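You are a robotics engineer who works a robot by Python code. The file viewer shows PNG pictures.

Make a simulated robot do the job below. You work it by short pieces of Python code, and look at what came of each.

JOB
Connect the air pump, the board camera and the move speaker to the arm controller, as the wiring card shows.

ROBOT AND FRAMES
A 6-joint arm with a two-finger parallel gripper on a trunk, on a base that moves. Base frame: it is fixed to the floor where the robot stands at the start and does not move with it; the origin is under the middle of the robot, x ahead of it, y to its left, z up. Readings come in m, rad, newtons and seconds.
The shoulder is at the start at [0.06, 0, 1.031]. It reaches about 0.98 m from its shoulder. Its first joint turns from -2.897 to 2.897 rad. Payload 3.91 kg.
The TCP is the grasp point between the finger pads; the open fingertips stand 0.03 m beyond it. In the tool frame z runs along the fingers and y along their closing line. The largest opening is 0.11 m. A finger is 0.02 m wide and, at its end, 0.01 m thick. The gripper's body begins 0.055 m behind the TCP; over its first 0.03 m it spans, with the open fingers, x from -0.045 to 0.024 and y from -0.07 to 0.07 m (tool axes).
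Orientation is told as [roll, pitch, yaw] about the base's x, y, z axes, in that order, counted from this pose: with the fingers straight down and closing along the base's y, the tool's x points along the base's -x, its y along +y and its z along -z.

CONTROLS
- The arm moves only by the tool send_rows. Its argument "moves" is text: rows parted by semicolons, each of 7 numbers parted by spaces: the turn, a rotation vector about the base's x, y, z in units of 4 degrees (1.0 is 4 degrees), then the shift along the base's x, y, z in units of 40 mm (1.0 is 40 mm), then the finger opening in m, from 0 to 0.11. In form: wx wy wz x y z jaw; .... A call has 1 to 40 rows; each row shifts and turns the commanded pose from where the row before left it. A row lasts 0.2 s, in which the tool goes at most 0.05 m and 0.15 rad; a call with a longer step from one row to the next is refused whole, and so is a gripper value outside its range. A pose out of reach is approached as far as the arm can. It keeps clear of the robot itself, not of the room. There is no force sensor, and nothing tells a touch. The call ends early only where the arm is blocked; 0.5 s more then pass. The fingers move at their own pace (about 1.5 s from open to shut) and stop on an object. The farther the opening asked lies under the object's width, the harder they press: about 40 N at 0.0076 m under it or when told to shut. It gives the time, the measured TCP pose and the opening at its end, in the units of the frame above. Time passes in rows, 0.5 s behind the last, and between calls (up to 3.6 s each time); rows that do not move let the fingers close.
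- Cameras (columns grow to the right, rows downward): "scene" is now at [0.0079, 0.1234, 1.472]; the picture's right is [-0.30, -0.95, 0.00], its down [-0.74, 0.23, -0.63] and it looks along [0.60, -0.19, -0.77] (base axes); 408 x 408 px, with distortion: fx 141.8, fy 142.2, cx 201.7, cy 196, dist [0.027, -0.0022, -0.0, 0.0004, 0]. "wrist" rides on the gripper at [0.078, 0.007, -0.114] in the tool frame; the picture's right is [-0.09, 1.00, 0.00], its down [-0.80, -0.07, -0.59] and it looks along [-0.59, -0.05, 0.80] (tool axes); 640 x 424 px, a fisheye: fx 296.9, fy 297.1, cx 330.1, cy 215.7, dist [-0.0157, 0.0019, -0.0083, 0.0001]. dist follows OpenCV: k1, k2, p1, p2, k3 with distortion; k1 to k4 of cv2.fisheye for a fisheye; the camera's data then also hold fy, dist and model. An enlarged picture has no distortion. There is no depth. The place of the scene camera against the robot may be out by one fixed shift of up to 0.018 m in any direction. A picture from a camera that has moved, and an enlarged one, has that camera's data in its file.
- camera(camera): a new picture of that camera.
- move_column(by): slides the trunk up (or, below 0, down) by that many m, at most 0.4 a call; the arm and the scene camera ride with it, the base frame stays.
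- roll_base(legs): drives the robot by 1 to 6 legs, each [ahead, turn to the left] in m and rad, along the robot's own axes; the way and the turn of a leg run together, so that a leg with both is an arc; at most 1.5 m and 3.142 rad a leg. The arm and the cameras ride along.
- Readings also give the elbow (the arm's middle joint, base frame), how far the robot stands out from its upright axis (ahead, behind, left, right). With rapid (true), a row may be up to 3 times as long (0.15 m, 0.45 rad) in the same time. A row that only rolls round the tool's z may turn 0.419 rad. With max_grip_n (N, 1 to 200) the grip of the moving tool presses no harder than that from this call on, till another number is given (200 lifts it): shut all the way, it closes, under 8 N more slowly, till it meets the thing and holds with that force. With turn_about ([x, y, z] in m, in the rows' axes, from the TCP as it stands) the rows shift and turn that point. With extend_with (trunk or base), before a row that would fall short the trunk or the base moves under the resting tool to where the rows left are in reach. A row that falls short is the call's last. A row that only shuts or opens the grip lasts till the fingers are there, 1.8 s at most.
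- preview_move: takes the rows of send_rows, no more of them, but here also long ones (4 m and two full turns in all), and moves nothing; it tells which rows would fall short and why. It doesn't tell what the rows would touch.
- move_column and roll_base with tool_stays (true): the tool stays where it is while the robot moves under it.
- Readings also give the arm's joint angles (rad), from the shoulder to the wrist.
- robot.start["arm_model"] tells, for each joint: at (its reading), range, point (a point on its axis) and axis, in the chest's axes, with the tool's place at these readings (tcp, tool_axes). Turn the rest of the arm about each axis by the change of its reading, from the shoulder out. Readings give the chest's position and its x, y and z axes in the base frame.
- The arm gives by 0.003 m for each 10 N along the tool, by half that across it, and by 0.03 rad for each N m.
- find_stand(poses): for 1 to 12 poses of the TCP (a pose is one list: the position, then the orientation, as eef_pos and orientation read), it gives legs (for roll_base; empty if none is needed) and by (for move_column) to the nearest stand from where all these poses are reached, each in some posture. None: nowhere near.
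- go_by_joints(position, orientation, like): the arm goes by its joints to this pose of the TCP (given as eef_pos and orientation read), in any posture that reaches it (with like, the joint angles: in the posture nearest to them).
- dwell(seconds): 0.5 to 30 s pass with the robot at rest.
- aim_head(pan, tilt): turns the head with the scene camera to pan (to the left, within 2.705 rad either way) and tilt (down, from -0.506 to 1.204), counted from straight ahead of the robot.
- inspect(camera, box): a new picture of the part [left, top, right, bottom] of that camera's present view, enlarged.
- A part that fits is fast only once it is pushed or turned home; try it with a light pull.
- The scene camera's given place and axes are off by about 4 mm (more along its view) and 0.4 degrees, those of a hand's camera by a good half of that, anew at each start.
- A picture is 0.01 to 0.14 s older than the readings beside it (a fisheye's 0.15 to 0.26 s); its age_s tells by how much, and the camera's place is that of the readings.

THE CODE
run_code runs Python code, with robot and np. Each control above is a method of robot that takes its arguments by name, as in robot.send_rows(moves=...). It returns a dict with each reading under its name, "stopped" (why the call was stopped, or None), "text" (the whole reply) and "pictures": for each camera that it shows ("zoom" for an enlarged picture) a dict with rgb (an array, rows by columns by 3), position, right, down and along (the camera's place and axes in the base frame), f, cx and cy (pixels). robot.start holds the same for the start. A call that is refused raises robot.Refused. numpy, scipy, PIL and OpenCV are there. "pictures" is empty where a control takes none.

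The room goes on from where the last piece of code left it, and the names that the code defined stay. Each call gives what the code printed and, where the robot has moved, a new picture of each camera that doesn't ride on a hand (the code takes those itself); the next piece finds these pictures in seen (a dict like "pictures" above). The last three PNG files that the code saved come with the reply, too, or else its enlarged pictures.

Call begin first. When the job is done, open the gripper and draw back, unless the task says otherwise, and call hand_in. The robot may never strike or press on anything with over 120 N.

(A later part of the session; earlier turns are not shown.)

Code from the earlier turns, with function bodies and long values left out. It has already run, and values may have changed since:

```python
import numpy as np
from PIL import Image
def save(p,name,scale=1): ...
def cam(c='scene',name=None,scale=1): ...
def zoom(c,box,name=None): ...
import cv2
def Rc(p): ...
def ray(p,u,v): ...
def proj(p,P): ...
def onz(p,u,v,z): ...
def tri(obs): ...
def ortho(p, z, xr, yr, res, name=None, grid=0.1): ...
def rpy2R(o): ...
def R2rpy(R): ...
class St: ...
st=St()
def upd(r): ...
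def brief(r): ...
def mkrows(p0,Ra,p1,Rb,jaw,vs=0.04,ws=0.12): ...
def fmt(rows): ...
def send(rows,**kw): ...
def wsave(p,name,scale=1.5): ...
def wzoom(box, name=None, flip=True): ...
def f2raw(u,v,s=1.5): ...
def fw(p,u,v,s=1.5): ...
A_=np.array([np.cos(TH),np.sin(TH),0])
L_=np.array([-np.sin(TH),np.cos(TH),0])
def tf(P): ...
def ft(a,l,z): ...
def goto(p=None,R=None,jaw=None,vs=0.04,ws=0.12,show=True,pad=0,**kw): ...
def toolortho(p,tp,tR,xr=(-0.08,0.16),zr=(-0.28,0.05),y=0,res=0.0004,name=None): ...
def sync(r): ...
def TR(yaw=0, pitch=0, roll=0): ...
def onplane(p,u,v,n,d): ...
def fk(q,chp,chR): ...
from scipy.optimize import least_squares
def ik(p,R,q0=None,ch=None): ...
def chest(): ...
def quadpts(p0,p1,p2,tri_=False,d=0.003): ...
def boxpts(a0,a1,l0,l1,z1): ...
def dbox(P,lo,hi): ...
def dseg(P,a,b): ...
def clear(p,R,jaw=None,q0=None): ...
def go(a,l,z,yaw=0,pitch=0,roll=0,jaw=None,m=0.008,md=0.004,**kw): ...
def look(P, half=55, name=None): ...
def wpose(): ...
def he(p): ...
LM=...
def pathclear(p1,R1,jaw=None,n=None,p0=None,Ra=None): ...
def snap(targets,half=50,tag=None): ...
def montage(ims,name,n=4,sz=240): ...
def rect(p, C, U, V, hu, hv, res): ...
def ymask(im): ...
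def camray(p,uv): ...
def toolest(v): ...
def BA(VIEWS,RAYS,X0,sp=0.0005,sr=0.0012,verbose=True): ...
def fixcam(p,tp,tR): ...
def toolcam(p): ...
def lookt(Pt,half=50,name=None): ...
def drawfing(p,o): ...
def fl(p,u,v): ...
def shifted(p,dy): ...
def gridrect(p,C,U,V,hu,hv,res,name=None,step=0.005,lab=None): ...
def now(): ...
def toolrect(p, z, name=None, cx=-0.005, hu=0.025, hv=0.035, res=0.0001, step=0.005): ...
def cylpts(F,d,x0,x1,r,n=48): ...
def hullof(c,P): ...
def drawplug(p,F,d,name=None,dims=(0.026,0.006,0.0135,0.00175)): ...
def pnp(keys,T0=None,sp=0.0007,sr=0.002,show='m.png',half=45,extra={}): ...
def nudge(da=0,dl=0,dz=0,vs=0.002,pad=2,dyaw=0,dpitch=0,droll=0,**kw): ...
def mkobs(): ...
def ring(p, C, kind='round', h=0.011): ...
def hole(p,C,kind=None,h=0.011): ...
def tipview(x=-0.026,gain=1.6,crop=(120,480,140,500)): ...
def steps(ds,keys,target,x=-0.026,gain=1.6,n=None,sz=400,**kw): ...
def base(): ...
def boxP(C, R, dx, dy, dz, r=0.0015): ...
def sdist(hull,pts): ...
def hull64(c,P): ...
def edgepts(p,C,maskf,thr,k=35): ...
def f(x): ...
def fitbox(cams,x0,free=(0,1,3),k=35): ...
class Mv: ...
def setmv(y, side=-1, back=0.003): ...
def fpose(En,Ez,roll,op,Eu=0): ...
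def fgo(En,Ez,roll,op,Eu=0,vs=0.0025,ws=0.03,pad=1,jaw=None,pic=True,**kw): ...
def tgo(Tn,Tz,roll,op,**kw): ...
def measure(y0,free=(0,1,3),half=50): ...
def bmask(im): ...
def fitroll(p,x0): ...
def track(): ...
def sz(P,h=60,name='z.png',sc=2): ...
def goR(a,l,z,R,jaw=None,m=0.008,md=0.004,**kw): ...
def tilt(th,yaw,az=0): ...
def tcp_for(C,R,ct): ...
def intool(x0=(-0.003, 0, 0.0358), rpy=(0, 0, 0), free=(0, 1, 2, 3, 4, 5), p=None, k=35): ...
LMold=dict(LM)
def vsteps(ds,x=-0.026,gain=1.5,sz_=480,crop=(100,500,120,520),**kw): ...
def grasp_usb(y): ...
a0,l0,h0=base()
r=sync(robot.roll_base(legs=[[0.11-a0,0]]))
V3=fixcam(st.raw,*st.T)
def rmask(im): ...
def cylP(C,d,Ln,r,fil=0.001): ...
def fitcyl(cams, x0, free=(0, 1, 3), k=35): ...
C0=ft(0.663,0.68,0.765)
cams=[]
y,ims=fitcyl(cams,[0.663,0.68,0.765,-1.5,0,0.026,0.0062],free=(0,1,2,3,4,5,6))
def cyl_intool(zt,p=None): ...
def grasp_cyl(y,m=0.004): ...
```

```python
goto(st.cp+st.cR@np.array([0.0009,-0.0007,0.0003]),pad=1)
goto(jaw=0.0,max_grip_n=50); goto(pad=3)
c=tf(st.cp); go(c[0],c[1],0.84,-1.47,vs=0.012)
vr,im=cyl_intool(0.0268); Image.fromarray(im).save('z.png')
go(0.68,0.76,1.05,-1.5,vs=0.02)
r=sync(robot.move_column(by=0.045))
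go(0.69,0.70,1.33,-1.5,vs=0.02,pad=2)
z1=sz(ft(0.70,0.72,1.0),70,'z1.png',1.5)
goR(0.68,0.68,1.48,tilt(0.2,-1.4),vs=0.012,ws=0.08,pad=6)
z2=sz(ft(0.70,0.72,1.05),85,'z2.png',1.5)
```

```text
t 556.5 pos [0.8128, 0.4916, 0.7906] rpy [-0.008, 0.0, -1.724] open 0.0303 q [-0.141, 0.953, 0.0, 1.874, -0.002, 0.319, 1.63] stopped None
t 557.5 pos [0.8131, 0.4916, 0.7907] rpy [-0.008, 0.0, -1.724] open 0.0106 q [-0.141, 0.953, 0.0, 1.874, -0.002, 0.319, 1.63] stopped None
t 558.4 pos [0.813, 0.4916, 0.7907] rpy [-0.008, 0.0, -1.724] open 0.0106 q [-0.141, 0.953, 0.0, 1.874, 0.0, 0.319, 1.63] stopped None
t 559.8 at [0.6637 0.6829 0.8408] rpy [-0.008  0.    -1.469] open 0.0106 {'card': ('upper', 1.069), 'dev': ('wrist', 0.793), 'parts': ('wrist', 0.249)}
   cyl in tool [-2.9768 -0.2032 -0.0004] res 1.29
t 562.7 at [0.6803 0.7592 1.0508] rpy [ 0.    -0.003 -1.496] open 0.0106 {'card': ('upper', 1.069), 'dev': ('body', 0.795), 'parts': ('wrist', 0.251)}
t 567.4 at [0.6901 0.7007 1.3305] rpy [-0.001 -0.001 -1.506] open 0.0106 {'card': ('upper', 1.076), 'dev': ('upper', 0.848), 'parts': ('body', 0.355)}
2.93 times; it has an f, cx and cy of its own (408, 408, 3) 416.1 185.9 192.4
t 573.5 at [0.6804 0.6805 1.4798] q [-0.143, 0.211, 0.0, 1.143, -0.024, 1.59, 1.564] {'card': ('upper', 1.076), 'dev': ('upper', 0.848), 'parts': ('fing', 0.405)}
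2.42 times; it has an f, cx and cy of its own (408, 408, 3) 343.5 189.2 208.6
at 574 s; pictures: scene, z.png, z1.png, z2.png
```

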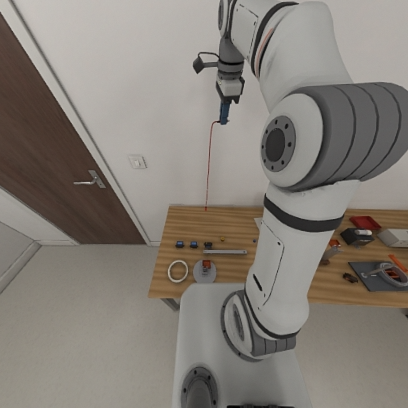

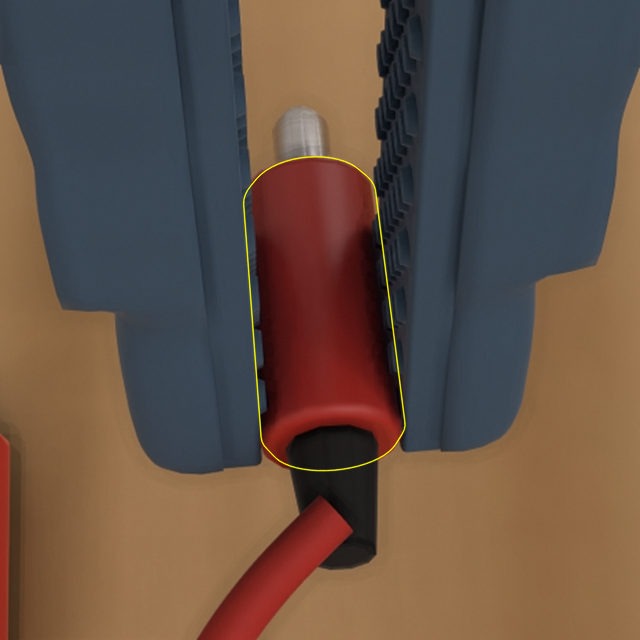

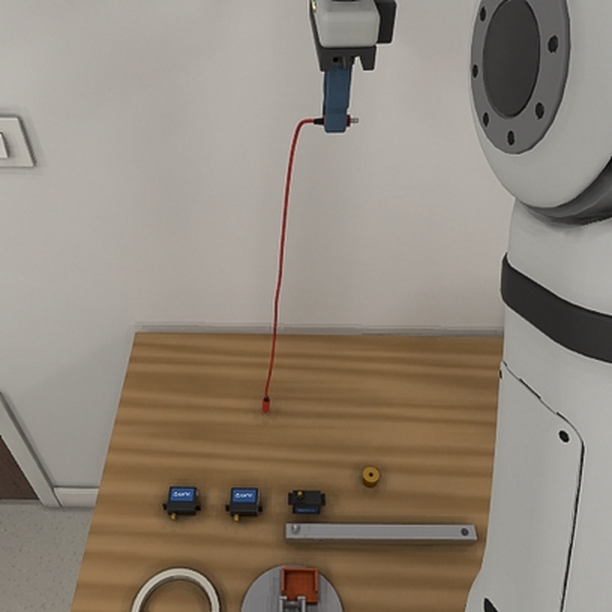

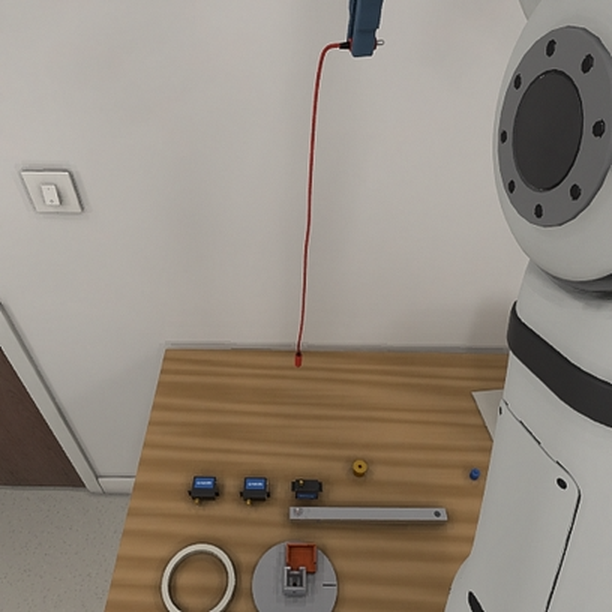

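```python
goR(0.64,0.63,1.68,tilt(0.8,-1.57),vs=0.015,ws=0.08,pad=3)
r=sync(robot.roll_base(legs=[[-0.21,0]])); a0,l0,h0=base()
r=sync(robot.roll_base(legs=[[0,-np.pi/2-h0],[0.75,0]])); print(r['stopped'],base()); a0,l0,h0=base()
r=sync(robot.roll_base(legs=[[l0+0.38,0]])); a0,l0,h0=base()
r=sync(robot.roll_base(legs=[[0,-h0]])); print(r['stopped'],base()); a0,l0,h0=base()
r=sync(robot.roll_base(legs=[[-0.05-a0,0]])); print(r['stopped'],base(),tf(st.p))
goto(pad=8)
robot.aim_head(pan=-0.05,tilt=0.6)
z2=sz(ft(0.5,-0.35,1.05),90,'z2.png',2)
```

```text
t 577.1 at [0.6414 0.6301 1.6816] q [-0.068, 0.007, 0.0, 0.956, -0.061, 1.381, 1.644] {'card': ('upper', 1.076), 'dev': ('upper', 0.848), 'parts': ('fing', 0.502)}
None (np.float64(-0.09320981994028399), np.float64(-0.15502473824102989), -1.5630000000000002)
None (np.float64(-0.09167272482661887), np.float64(-0.4003706926372896), -0.030999999999999972)
None (np.float64(-0.05071664349079091), np.float64(-0.3969283966574173), -0.017000000000000015) [ 0.4785 -0.3904  1.6803]
t 606.9 pos [0.3657, -0.4992, 1.6795] rpy [0.796, 0.0, -1.862] open 0.0106 q [-0.066, 0.009, 0.0, 0.955, -0.058, 1.384, 1.637] stopped None
2.29 times; it has an f, cx and cy of its own (408, 408, 3) 325.4 181.2 124.0
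at 608 s; pictures: scene, z2.png
```

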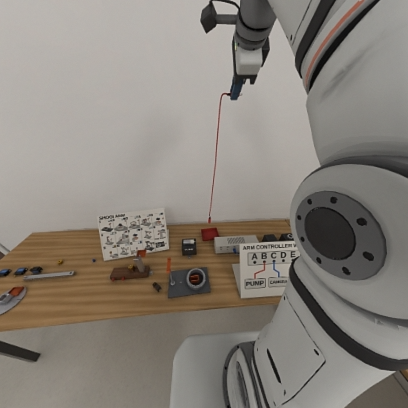

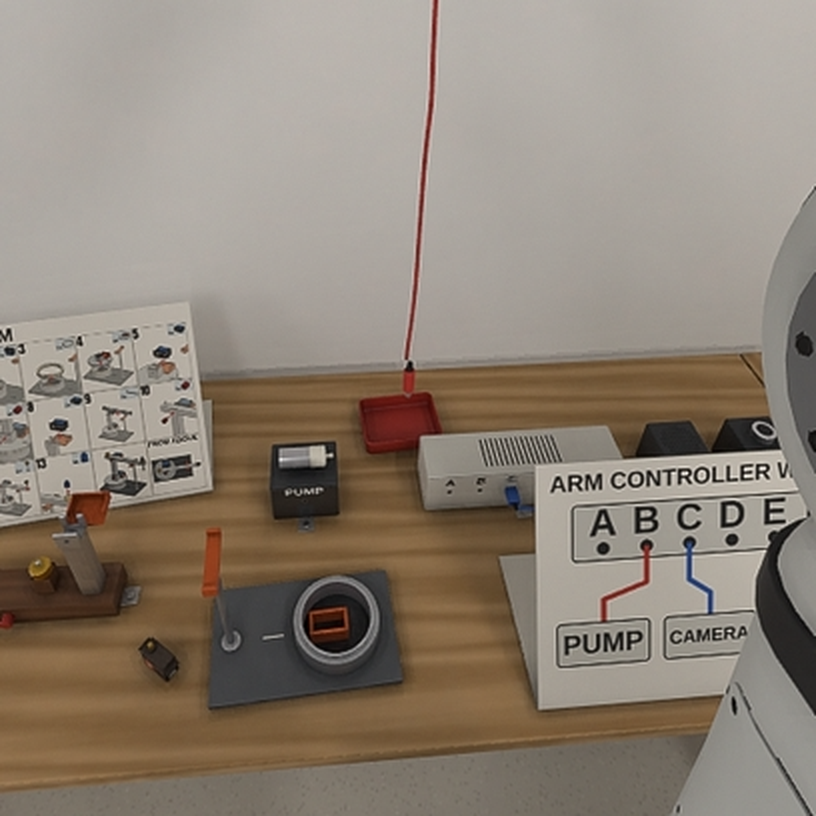

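```python
goR(0.47,-0.38,1.55,tilt(0.4,-2.4),vs=0.012,ws=0.08)
goR(0.47,-0.38,1.43,tilt(0.05,-2.75),vs=0.012,ws=0.08,pad=10)
T_=now(); wsave(st.raw,'w.png'); V=fixcam(st.raw,*T_)
z2=sz(ft(0.52,-0.39,0.86),35,'z2.png',1.5)
Z=fixcam(look(ft(0.52,-0.39,0.86),40,'z.png'),*T_)
```

```text
t 614.8 at [ 0.4709 -0.3819  1.5488] q [-0.072, 0.017, 0.0, 1.218, -0.017, 1.508, 2.445] {'card': ('upper', 0.408), 'dev': ('upper', 0.581), 'parts': ('upper', 0.411)}
t 620.2 at [ 0.471  -0.3799  1.4293] q [-0.065, 0.117, 0.0, 1.395, -0.002, 1.58, 2.794] {'card': ('fing', 0.381), 'dev': ('fing', 0.53), 'parts': ('upper', 0.412)}
5.85 times; it has an f, cx and cy of its own (408, 408, 3) 829.4 120.8 -108.2
at 620 s; pictures: scene, w.png, z2.png, z.png
```

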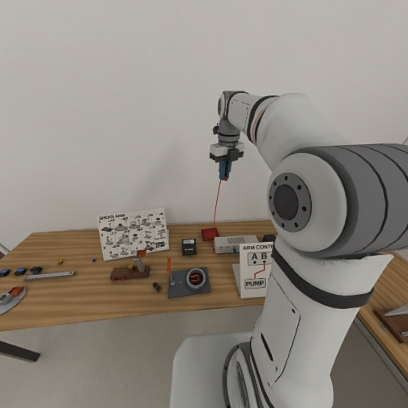

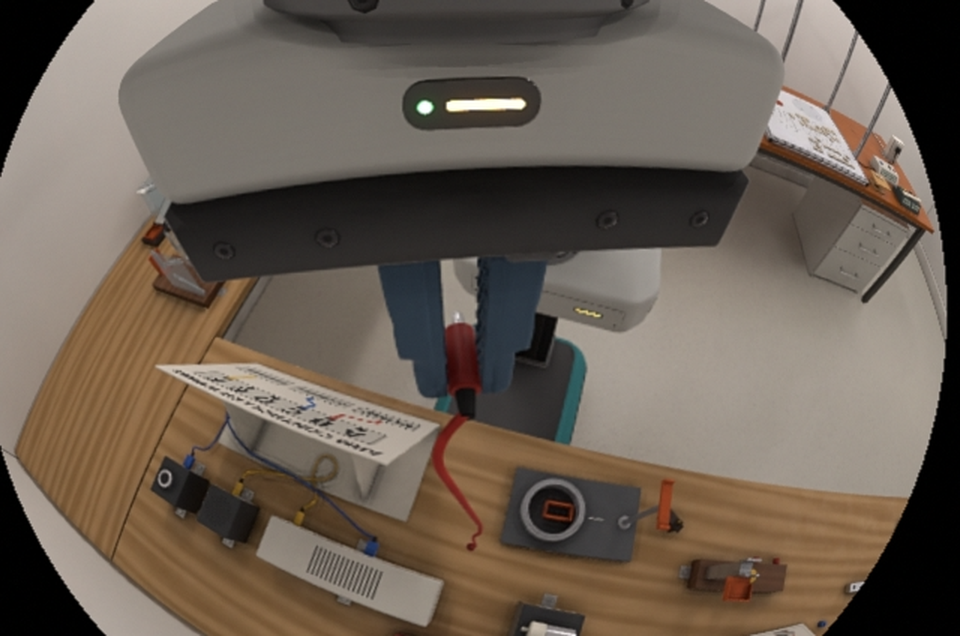

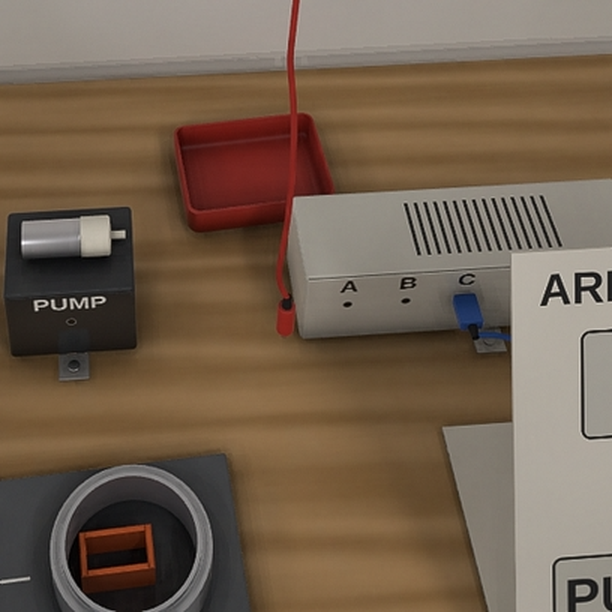

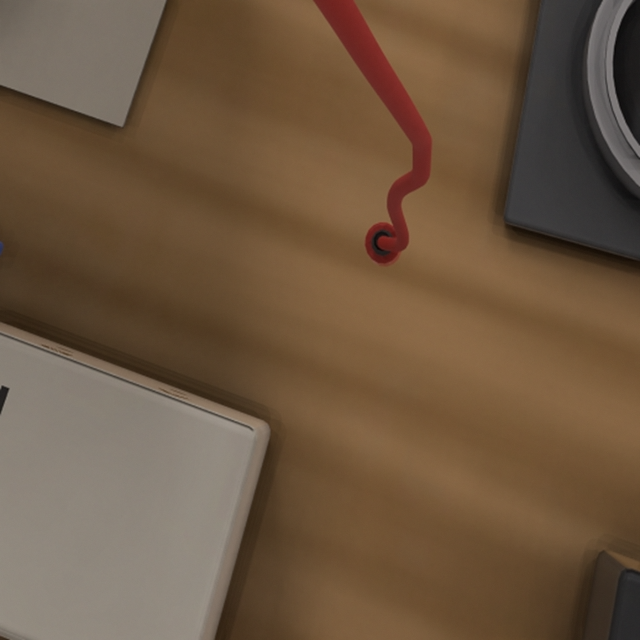

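```python
X2,e=tri([(z2,286/1.5,320/1.5),fl(Z,383,244)]); print('plug2',tf(X2),e,'tcp',tf(st.p))
d=tf(X2)-tf(st.cp); ztouch=0.759+0.0225-d[2]; print(d,ztouch)
a,l=0.525-d[0],-0.395-d[1]
goR(a,l,ztouch+0.015,tilt(0.05,-2.75),vs=0.01,pad=8)
z1=sz(ft(0.50,-0.39,0.80),30,'z1.png',1.5)
goR(a-0.05,l,ztouch-0.01,tilt(0.0,-2.75),vs=0.008)
goR(a-0.11,l,ztouch-0.06,tilt(0.0,-2.75),vs=0.01,pad=3)
z2=sz(ft(0.48,-0.39,0.80),30,'z2.png',1.5)
T_=now(); Z=fixcam(look(ft(0.50,-0.39,0.77),40,'z.png'),*T_)
```

```text
plug2 [ 0.5046 -0.3683  0.8717] [0.0017, 0.0017] tcp [ 0.471  -0.3799  1.4293]
[ 0.0346  0.0117 -0.5583] 1.3398179671324373
t 623.7 at [ 0.4907 -0.406   1.3535] q [-0.007, 0.154, 0.0, 1.553, 0.0, 1.386, 2.737] {'card': ('fing', 0.304), 'dev': ('fing', 0.459), 'parts': ('upper', 0.412)}
6.83 times; it has an f, cx and cy of its own (408, 408, 3) 967.8 106.7 -214.1
t 626.4 at [ 0.4396 -0.4068  1.3279] q [-0.003, 0.056, 0.0, 1.738, 0.003, 1.344, 2.731] {'card': ('fing', 0.278), 'dev': ('fing', 0.446), 'parts': ('fing', 0.411)}
t 629.5 at [ 0.3791 -0.408   1.2785] q [0.002, -0.068, 0.0, 2.009, 0.003, 1.196, 2.728] {'card': ('fing', 0.239), 'dev': ('fing', 0.423), 'parts': ('fing', 0.371)}
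6.83 times; it has an f, cx and cy of its own (408, 408, 3) 967.8 100.1 -234.3
at 630 s; pictures: scene, z1.png, z2.png, z.png
```

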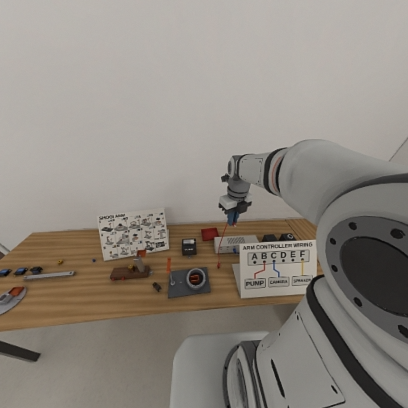

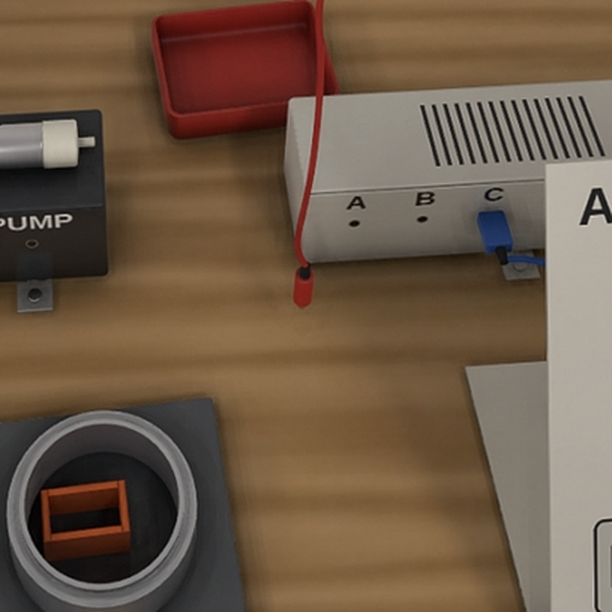

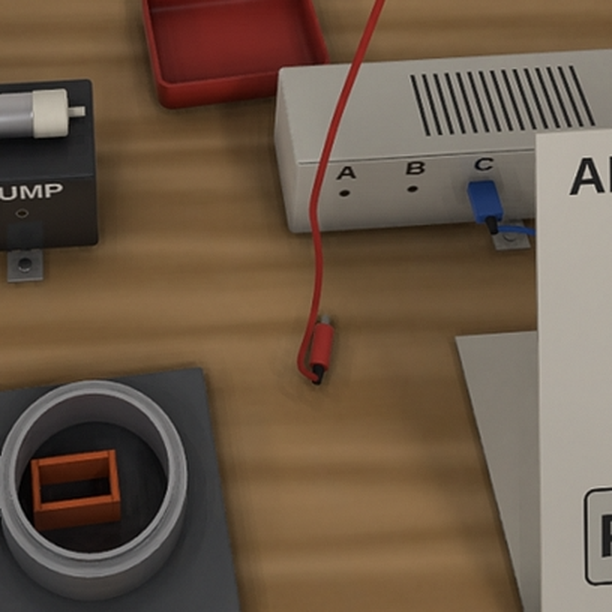

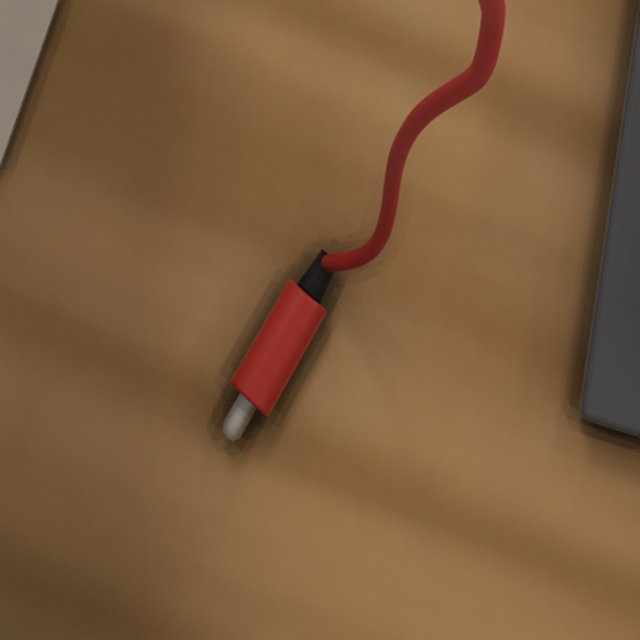

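```python
go(0.31,-0.395,1.19,-2.7,vs=0.015)
go(0.30,-0.42,1.11,-1.5,vs=0.012,ws=0.1)
go(0.38,-0.41,1.03,-0.5,vs=0.012,ws=0.1,pad=1)
z1=sz(ft(0.42,-0.39,0.80),35,'z1.png',1.5)
go(0.50,-0.40,0.92,-0.1,vs=0.015,ws=0.1)
go(0.535,-0.43,0.845,0,vs=0.012,pad=2)
now(); wsave(st.raw,'w.png'); z2=sz(ft(0.42,-0.39,0.80),35,'z2.png',1.5)
```

```text
t 636.1 at [ 0.3116 -0.3969  1.1886] rpy [ 0.     0.003 -2.705] open 0.0108 {'card': ('fing', 0.201), 'dev': ('fing', 0.386), 'parts': ('fing', 0.299)}
t 639.4 at [ 0.301  -0.4211  1.1093] rpy [ 0.003  0.003 -1.503] open 0.0108 {'card': ('fing', 0.157), 'dev': ('fing', 0.346), 'parts': ('fing', 0.279)}
t 642.0 at [ 0.379  -0.411   1.0274] rpy [ 0.002 -0.005 -0.495] open 0.0108 {'card': ('fing', 0.077), 'dev': ('fing', 0.232), 'parts': ('fing', 0.208)}
5.86 times; it has an f, cx and cy of its own (408, 408, 3) 831.3 103.3 -229.1
Traceback (most recent call last):
  File "code117", line 6, in <module>
    go(0.50,-0.40,0.92,-0.1,vs=0.015,ws=0.1)
    ~~^^^^^^^^^^^^^^^^^^^^^^^^^^^^^^^^^^^^^^
  File "code20", line 15, in go
    if w['card'][1]<m or w['parts'][1]<m or w['dev'][1]<md or 'ik' in w: raise RuntimeError('clearance %s'%w)
                                                                         ^^^^^^^^^^^^^^^^^^^^^^^^^^^^^^^^^^^^
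RuntimeError: clearance {'card': ('body', 0.005), 'dev': ('fing', 0.073), 'parts': ('fing', 0.122)}
at 642 s; pictures: scene, z1.png
```

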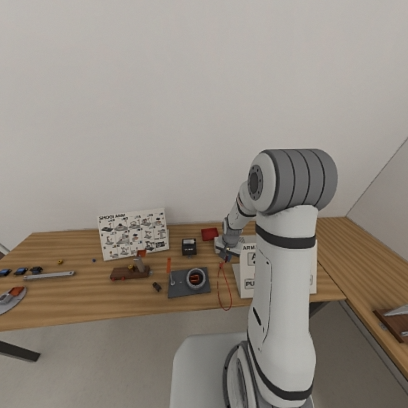

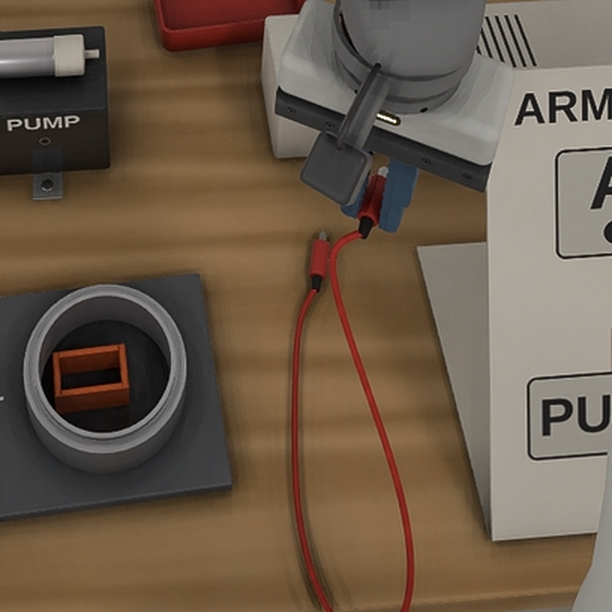

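```python
go(0.52,-0.405,1.01,-0.1,vs=0.015,ws=0.1)
go(0.53,-0.415,0.90,0,vs=0.015)
go(0.537,-0.44,0.84,0,vs=0.012,pad=2)
now(); wsave(st.raw,'w.png'); z2=sz(ft(0.42,-0.39,0.80),35,'z2.png',1.5)
```

```text
t 644.5 at [ 0.5203 -0.4059  1.0098] rpy [-0.003  0.    -0.099] open 0.0108 {'card': ('body', 0.041), 'dev': ('fing', 0.139), 'parts': ('fing', 0.196)}
t 647.9 at [ 0.529  -0.4155  0.8985] rpy [-0.003  0.001  0.   ] open 0.0108 {'card': ('body', 0.04), 'dev': ('fing', 0.037), 'parts': ('fing', 0.127)}
t 650.3 at [ 0.538  -0.4404  0.8386] rpy [-0.003 -0.001  0.   ] open 0.0108 {'card': ('cam', 0.035), 'dev': ('fing', 0.021), 'parts': ('fing', 0.111)}
5.86 times; it has an f, cx and cy of its own (408, 408, 3) 831.3 103.3 -229.1
at 650 s; pictures: scene, w.png, z2.png
```

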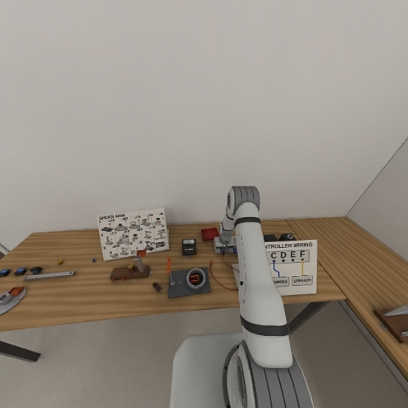

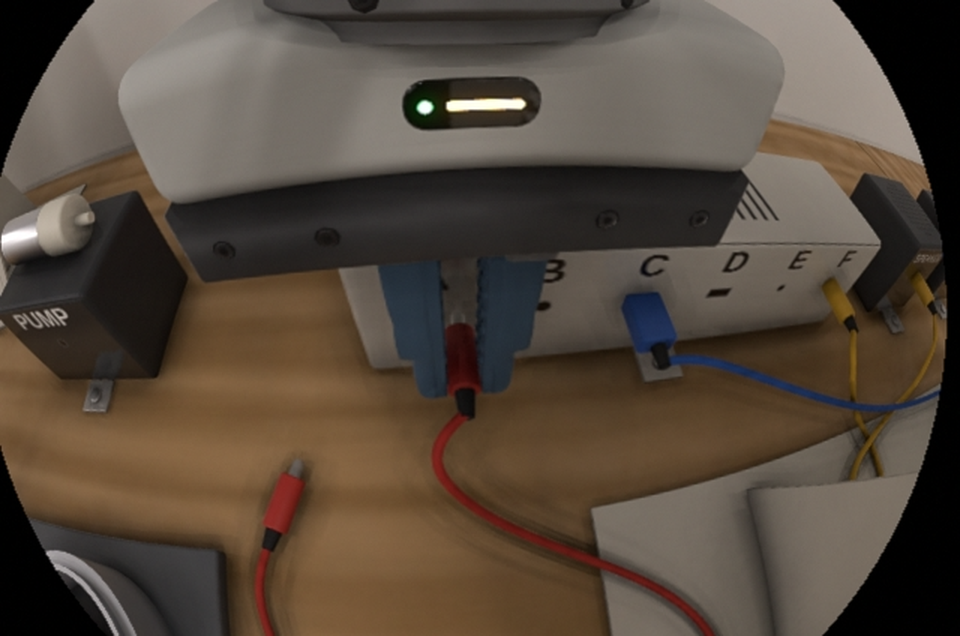

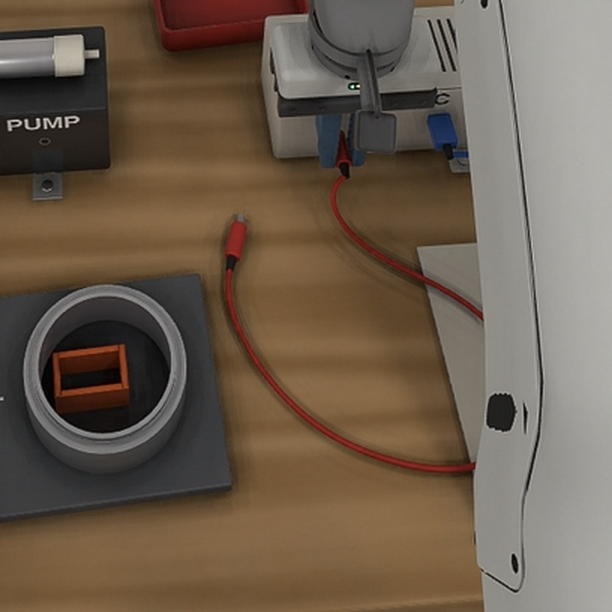

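```python
tipT=np.array([-0.0255,-0.0002,0.0268]); LM['P']=LMold['P']
go(0.5385,-0.477,0.8315,0.004,vs=0.01,pad=3)
T_=now(); print(tf(T_[0]-st.cp))
Tv=pnp('ABDE',T_,sp=0.002,show='m.png'); print('tip-socket',tf(Tv[0]+Tv[1]@tipT-LM['B'])*1000)
Image.fromarray(tipview(-0.026,1.3,(0,640,0,640))).save('z.png')
```

```text
t 652.0 at [ 0.5394 -0.4785  0.8292] rpy [-0.002 -0.001  0.007] open 0.0108 {'card': ('cam', 0.017), 'dev': ('fing', 0.02), 'parts': ('fing', 0.111)}
[-0.0001 -0.001  -0.0024]
pnp ['A', 'B', 'D', 'E'] corr [ 0.9531  0.5036 -0.1949] [-0.0017 -0.0156 -0.147 ] res 0.28 tool [ 0.5394 -0.4775  0.8289] [-0.002  -0.001   0.0072]
tip-socket [-3.6648  0.2879 -1.6375]
at 652 s; pictures: scene, m.png, z.png
```

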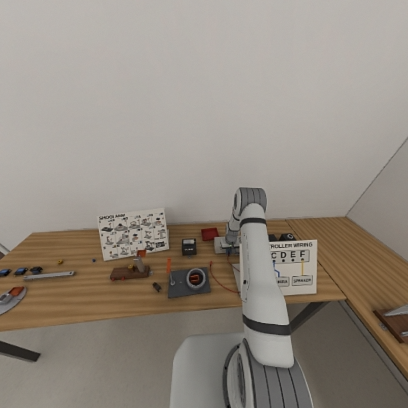

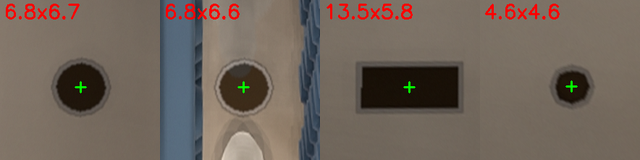

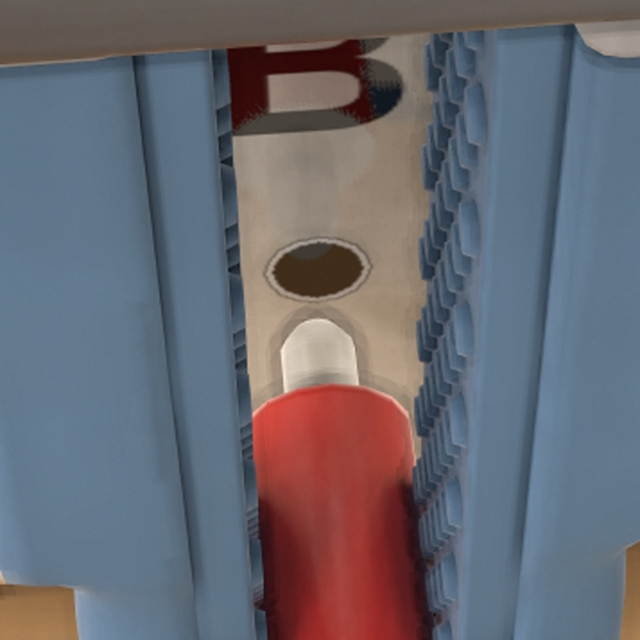

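```python
vsteps([(1,-0.3,2.1),(2,0,0)],gain=1.3)
Tv=pnp('ADE',sp=0.002,show=None); print('tip-socket',tf(Tv[0]+Tv[1]@tipT-LM['B'])*1000)
```

```text
t 652.9 cmd [ 0.5395 -0.4773  0.8336] read-cmd [ 1.0501 -0.2925 -1.4   ] rpy [-0.002 -0.001  0.007] open 0.0108
      act-cmd [ 0.8334 -0.209  -1.5547] rpy [-0.002  -0.0014  0.0072]
t 653.7 cmd [ 0.5415 -0.4773  0.8336] read-cmd [-0.0749 -0.4777 -2.3   ] rpy [-0.002 -0.001  0.007] open 0.0108
      act-cmd [ 0.2443 -0.2037 -1.6025] rpy [-0.0021 -0.0011  0.0065]
pnp ['A', 'D', 'E'] corr [ 0.2811 -0.2052 -0.0547] [-0.1641  0.0354  0.3589] res 0.18 tool [ 0.542  -0.4777  0.8319] [-0.0023 -0.0011  0.0069]
tip-socket [-1.0182  0.0446  1.3837]
at 654 s; pictures: scene, m.png
```

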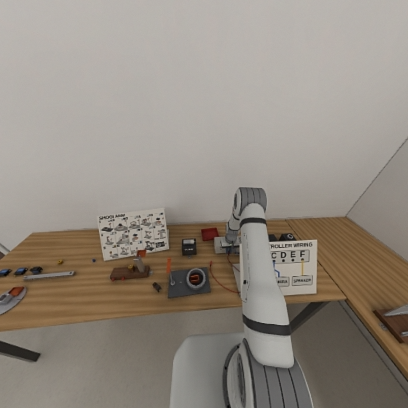

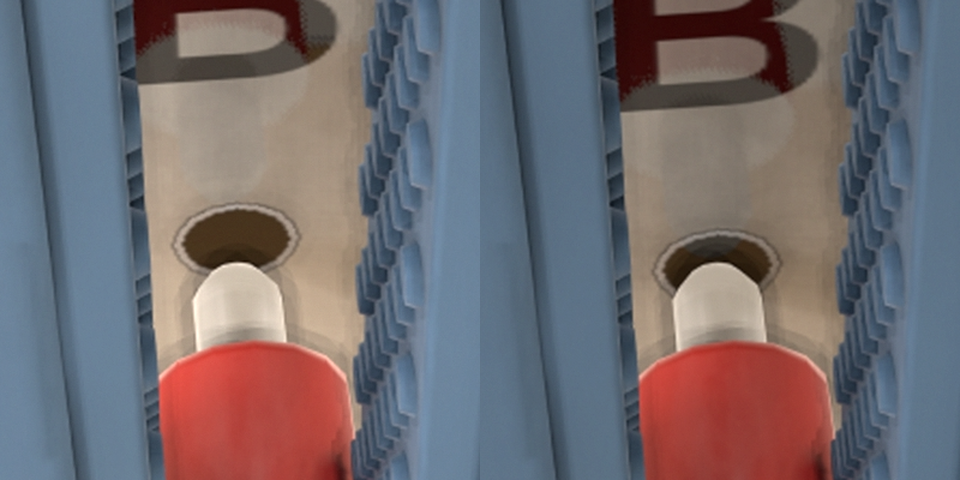

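```python
vsteps([(1,0,-1.2),(2.5,0,0),(2.5,0,0)],gain=1.3)
```

```text
t 654.4 cmd [ 0.5425 -0.4773  0.8324] read-cmd [ 1.1086 -0.5286 -1.7   ] rpy [-0.002 -0.001  0.007] open 0.0108
      act-cmd [ 0.9747 -0.1679 -2.335 ] rpy [-0.0028 -0.001   0.0069]
t 655.3 cmd [ 0.545  -0.4773  0.8324] read-cmd [-1.446   0.0772 -0.8   ] rpy [-0.005  0.001  0.003] open 0.0108
      act-cmd [-1.4394  0.3871 -1.1745] rpy [-0.0049  0.0011  0.0045]
t 656.2 cmd [ 0.5475 -0.4773  0.8324] read-cmd [-1.2283 -0.0411 -2.9   ] rpy [-0.005  0.006  0.004] open 0.0108
      act-cmd [-1.3217  0.061  -2.3542] rpy [-0.0043  0.0052  0.0048]
at 656 s; pictures: scene, m.png
```

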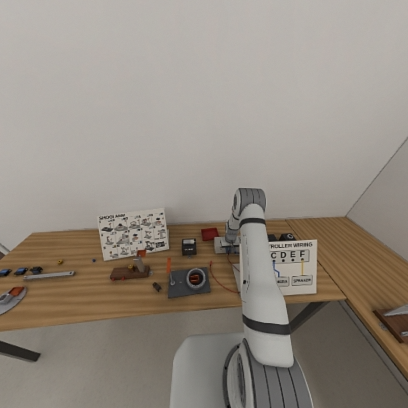

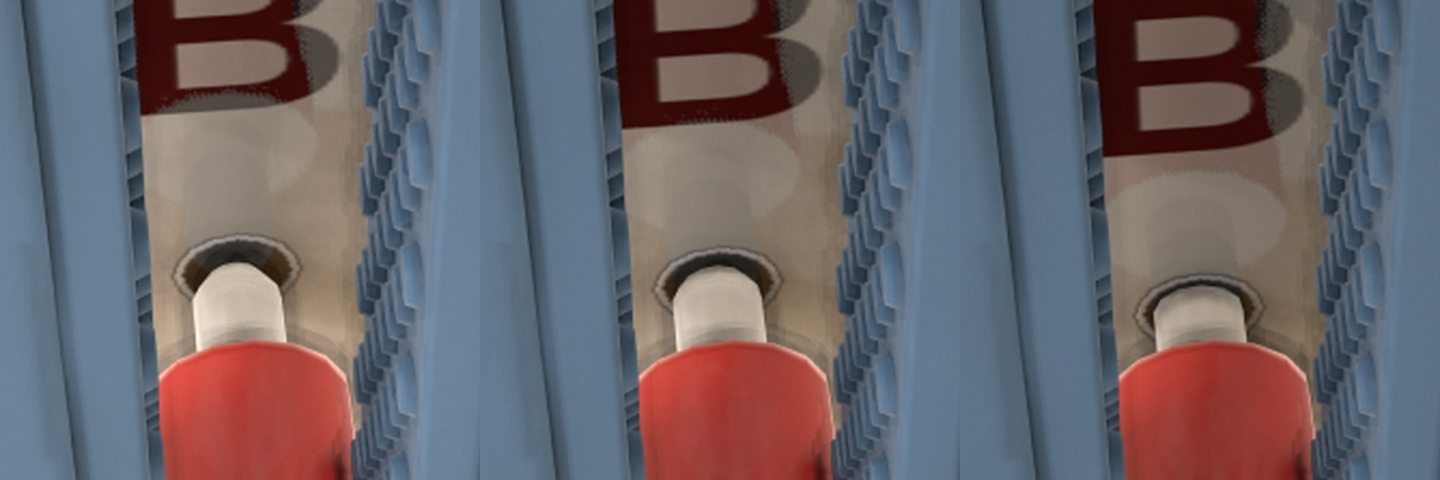

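```python
vsteps([(3.5,0,-0.2),(3,0,0),(2,0,0),(1.5,0,0)],x=-0.02,sz_=390,gain=1.3)
```

```text
t 657.1 cmd [ 0.551  -0.4773  0.8322] read-cmd [-2.7425  0.2699 -2.8   ] rpy [-0.004  0.01   0.   ] open 0.0108
      act-cmd [-3.3303 -0.4116 -2.6431] rpy [-0.0038  0.0095  0.0032]
t 658.0 cmd [ 0.554  -0.4773  0.8322] read-cmd [-4.4006 -0.5171 -0.8   ] rpy [-0.005  0.013  0.004] open 0.0108
      act-cmd [-4.4314  0.3408 -0.405 ] rpy [-0.0039  0.0129  0.0042]
t 658.7 cmd [ 0.556  -0.4773  0.8322] read-cmd [-3.5944  0.2144 -0.9   ] rpy [-0.004  0.006  0.005] open 0.0108
      act-cmd [-3.1361 -0.092  -1.2391] rpy [-0.0031  0.0072  0.0058]
t 659.4 cmd [ 0.5575 -0.4773  0.8322] read-cmd [-4.9008  0.2649 -0.7   ] rpy [-0.003  0.012  0.005] open 0.0108
      act-cmd [-4.6441  0.2437 -0.8055] rpy [-0.0031  0.0128  0.0049]
at 659 s; pictures: scene, m.png
```

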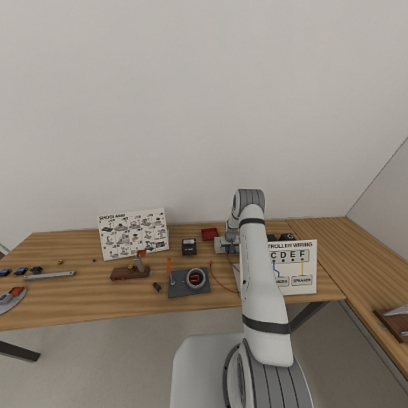

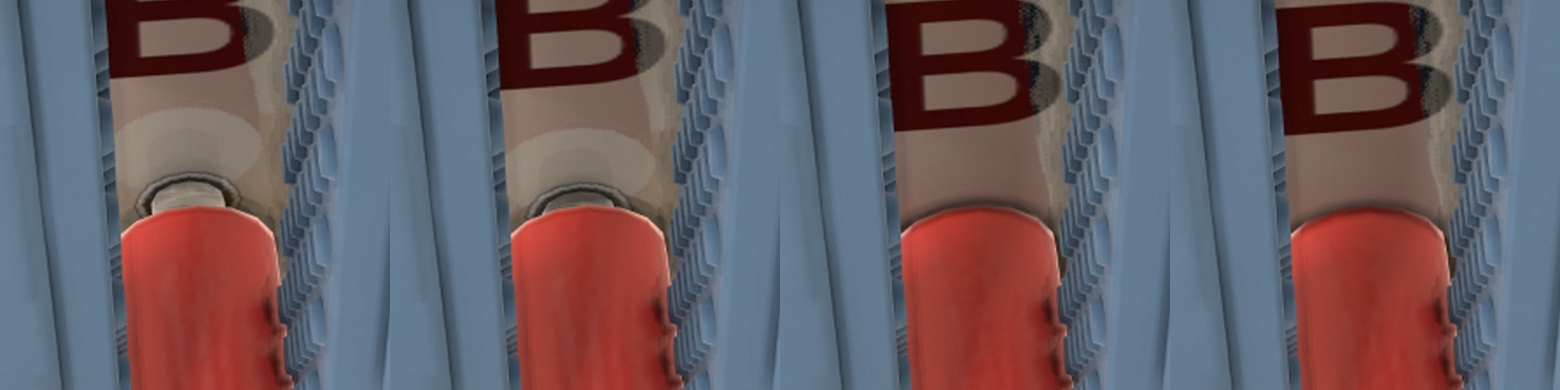

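```python
vsteps([(1,0,0),(-5.5,0,0),(-2.2,0,0)],x=-0.02,sz_=390,gain=1.3)
nudge(2.0); goto(jaw=0.024,pad=1)
go(0.548,-0.4773,0.857,0.003,vs=0.008,pad=1,m=0.006,md=0.001)
now(); wsave(st.raw,'w.png')
go(0.545,-0.42,0.86,0.003,vs=0.015,m=0.006,md=0.002)
go(0.50,-0.385,0.865,-0.1,vs=0.015,pad=1); goto(jaw=0.05,pad=3)
T_=now(); wsave(st.raw,'w2.png'); V=fixcam(st.raw,*T_)
```

```text
t 660.1 cmd [ 0.5585 -0.4773  0.8322] read-cmd [-5.8041  0.2901 -0.7   ] rpy [-0.003  0.016  0.004] open 0.0108
      act-cmd [-5.3943  0.0632 -0.8891] rpy [-0.0031  0.0148  0.0045]
t 661.2 cmd [ 0.553  -0.4773  0.8322] read-cmd [-0.6196  0.3112 -0.9   ] rpy [-0.005  0.004  0.003] open 0.0108
      act-cmd [-0.5222 -0.2706 -1.5312] rpy [-0.0048  0.005   0.0041]
t 662.1 cmd [ 0.5508 -0.4773  0.8322] read-cmd [ 1.4836  0.2859 -1.    ] rpy [-0.005 -0.002  0.005] open 0.0108
      act-cmd [ 1.4231  0.0492 -1.5378] rpy [-0.0052 -0.0017  0.0054]
t 662.8 cmd [ 0.5528 -0.4773  0.8322] read-cmd [-0.4196  0.3112 -1.    ] rpy [-0.006  0.001  0.003] open 0.0108
t 663.8 pos [0.4155, -0.6013, 0.831] rpy [-0.006, 0.001, -0.252] open 0.0238 q [0.117, 1.026, 0.0, 1.688, -0.012, 0.429, -0.133] stopped None
t 665.0 at [ 0.5482 -0.4778  0.8544] rpy [-0.006  0.001  0.003] open 0.0238 {'card': ('cam', 0.013), 'dev': ('fing', 0.005), 'parts': ('fing', 0.137)}
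t 666.1 at [ 0.5466 -0.4187  0.8586] rpy [-0.009  0.002  0.003] open 0.0238 {'card': ('cam', 0.013), 'dev': ('fing', 0.01), 'parts': ('fing', 0.103)}
t 667.2 at [ 0.5018 -0.3824  0.8633] rpy [-0.002 -0.002 -0.096] open 0.0238 {'card': ('body', 0.048), 'dev': ('fing', 0.013), 'parts': ('fing', 0.07)}
t 669.0 pos [0.3882, -0.4972, 0.8629] rpy [0.0, -0.001, -0.351] open 0.0498 q [-0.054, 0.887, 0.0, 1.92, -0.002, 0.335, 0.131] stopped None
at 669 s; pictures: scene, m.png, w.png, w2.png
```

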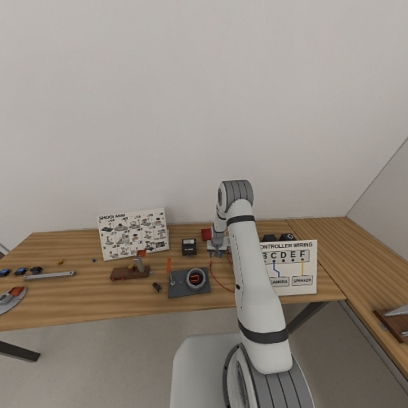

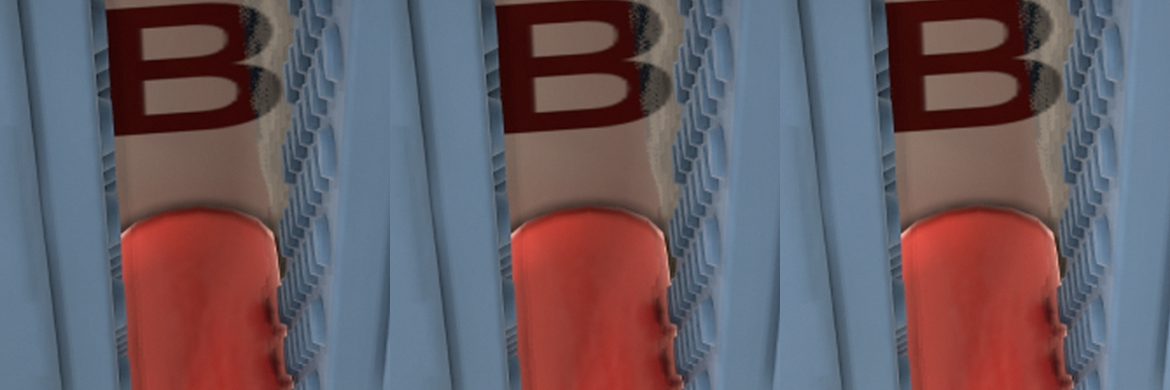

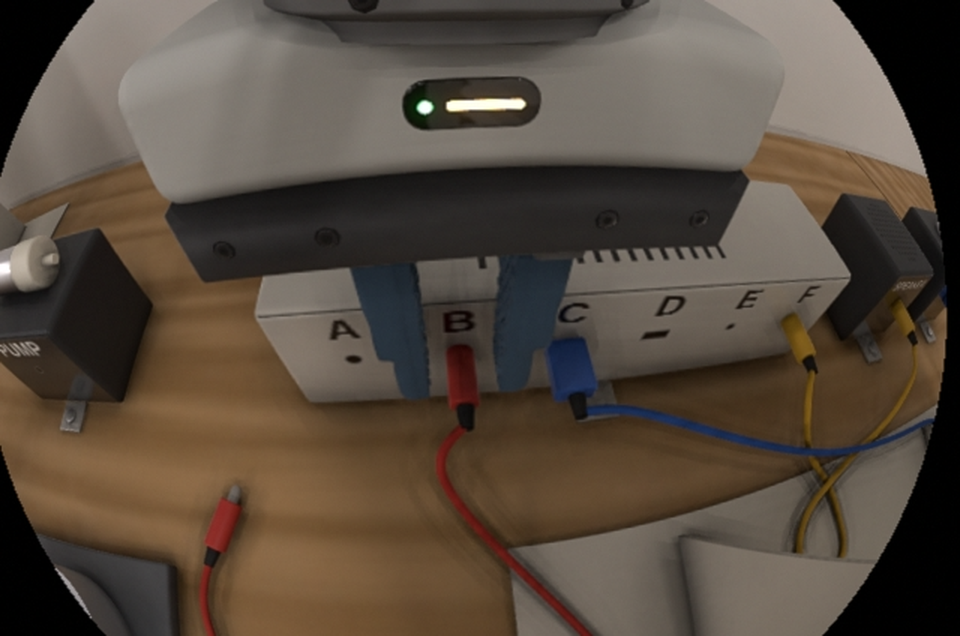

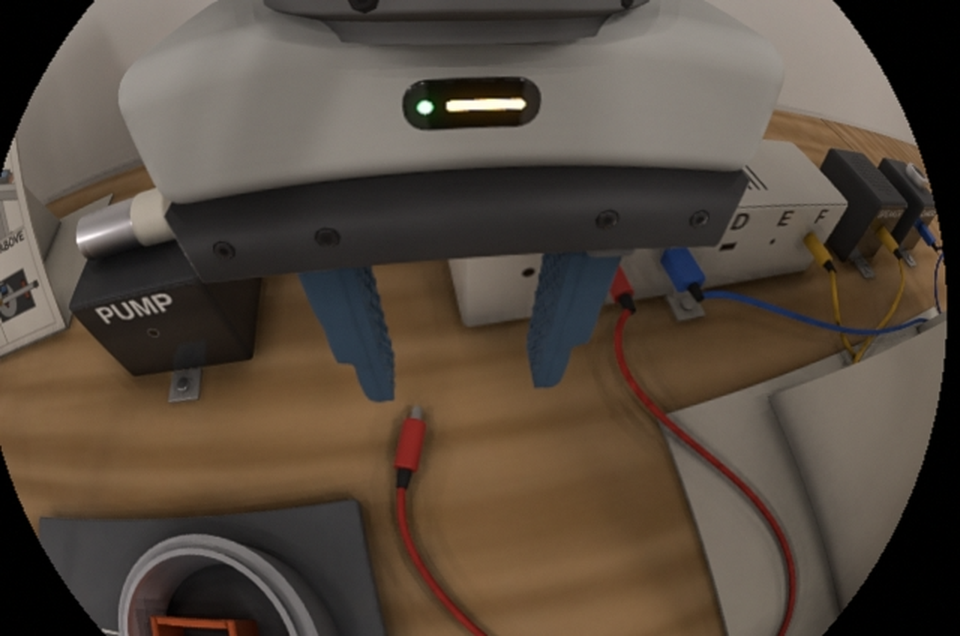

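```python
import inspect
C0=onz(*fw(V,411,445),0.765)
print(C0, tf(C0))
cams=[fixcam(look(C0,50),*now())]
wsave(st.raw,'w.png')
```

```text
[ 0.3931 -0.4717  0.765 ] [ 0.4993 -0.3573  0.765 ]
at 669 s; pictures: w.png
```

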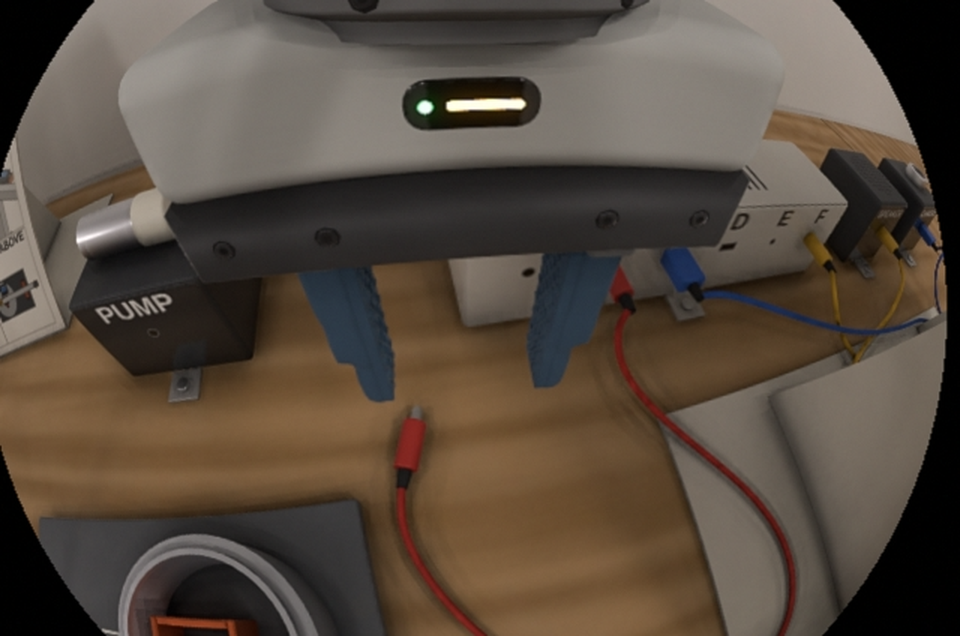

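```python
c=tf(C0)
y,ims=fitcyl(cams,[c[0],c[1],0.765,-0.3,0,0.026,0.0062],free=(0,1,3))
Image.fromarray(ims[0]).save('m.png')
print(base(), st.r['joint angles'])
```

```text
cyl [ 0.4991 -0.3565  0.765  -0.3271  0.      0.026   0.0062] res 0.27 [-0.     -0.     -2.1753]
(np.float64(-0.05071664349079091), np.float64(-0.3969283966574173), -0.017000000000000015) [-0.054, 0.887, 0.0, 1.92, -0.002, 0.335, 0.131]
at 669 s; pictures: m.png
```

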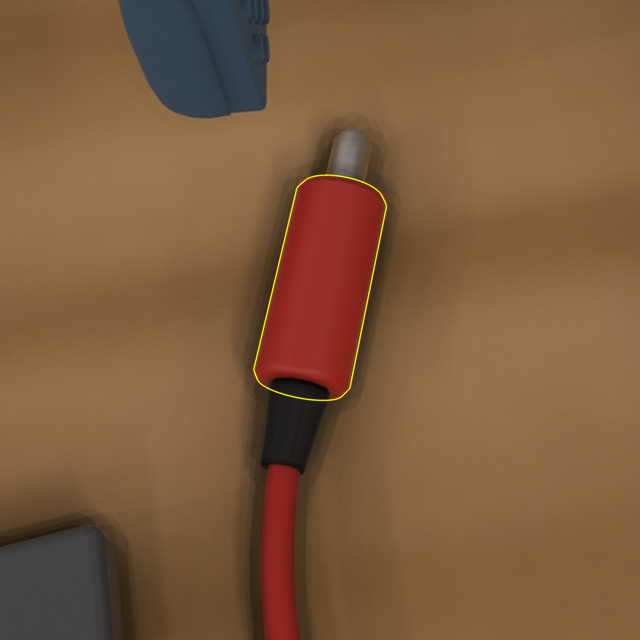

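```python
for a,l,z,yw in [(0.496,-0.3555,0.7918,-0.327),(0.5,-0.2165,0.86,0),(0.5375,-0.2165,0.832,0),(0.556,-0.2165,0.832,0)]:
    print(clear(ft(a,l,z),TR(yw,0,0),0.024))
sz(ft(0.42,-0.33,0.78),55,'s.png')
```

```text
({'card': ('wrist', 0.087), 'dev': ('body', 0.026), 'parts': ('fing', 0.02)}, array([-0.1139,  1.0507,  0.    ,  1.8592, -0.0004,  0.2315,  0.4201]), np.float64(2.0828980192519664e-16))
({'card': ('body', 0.202), 'dev': ('body', 0.041), 'parts': ('cam', 0.029)}, array([-0.381 ,  0.9311,  0.    ,  1.8085, -0.0004,  0.4019,  0.3601]), np.float64(4.2040228298537184e-16))
({'card': ('body', 0.217), 'dev': ('body', 0.005), 'parts': ('cam', 0.026)}, array([-0.3573,  1.0356,  0.    ,  1.6561, -0.0003,  0.4498,  0.3364]), np.float64(2.055269973616695e-16))
({'card': ('body', 0.224), 'dev': ('fing', 0.0), 'parts': ('cam', 0.037)}, array([-0.3467,  1.0595,  0.    ,  1.589 , -0.0003,  0.493 ,  0.3258]), np.float64(2.961486577504573e-16))
3.73 times; it has an f, cx and cy of its own (408, 408, 3) 528.3 180.7 -77.0
at 669 s; pictures: s.png
```

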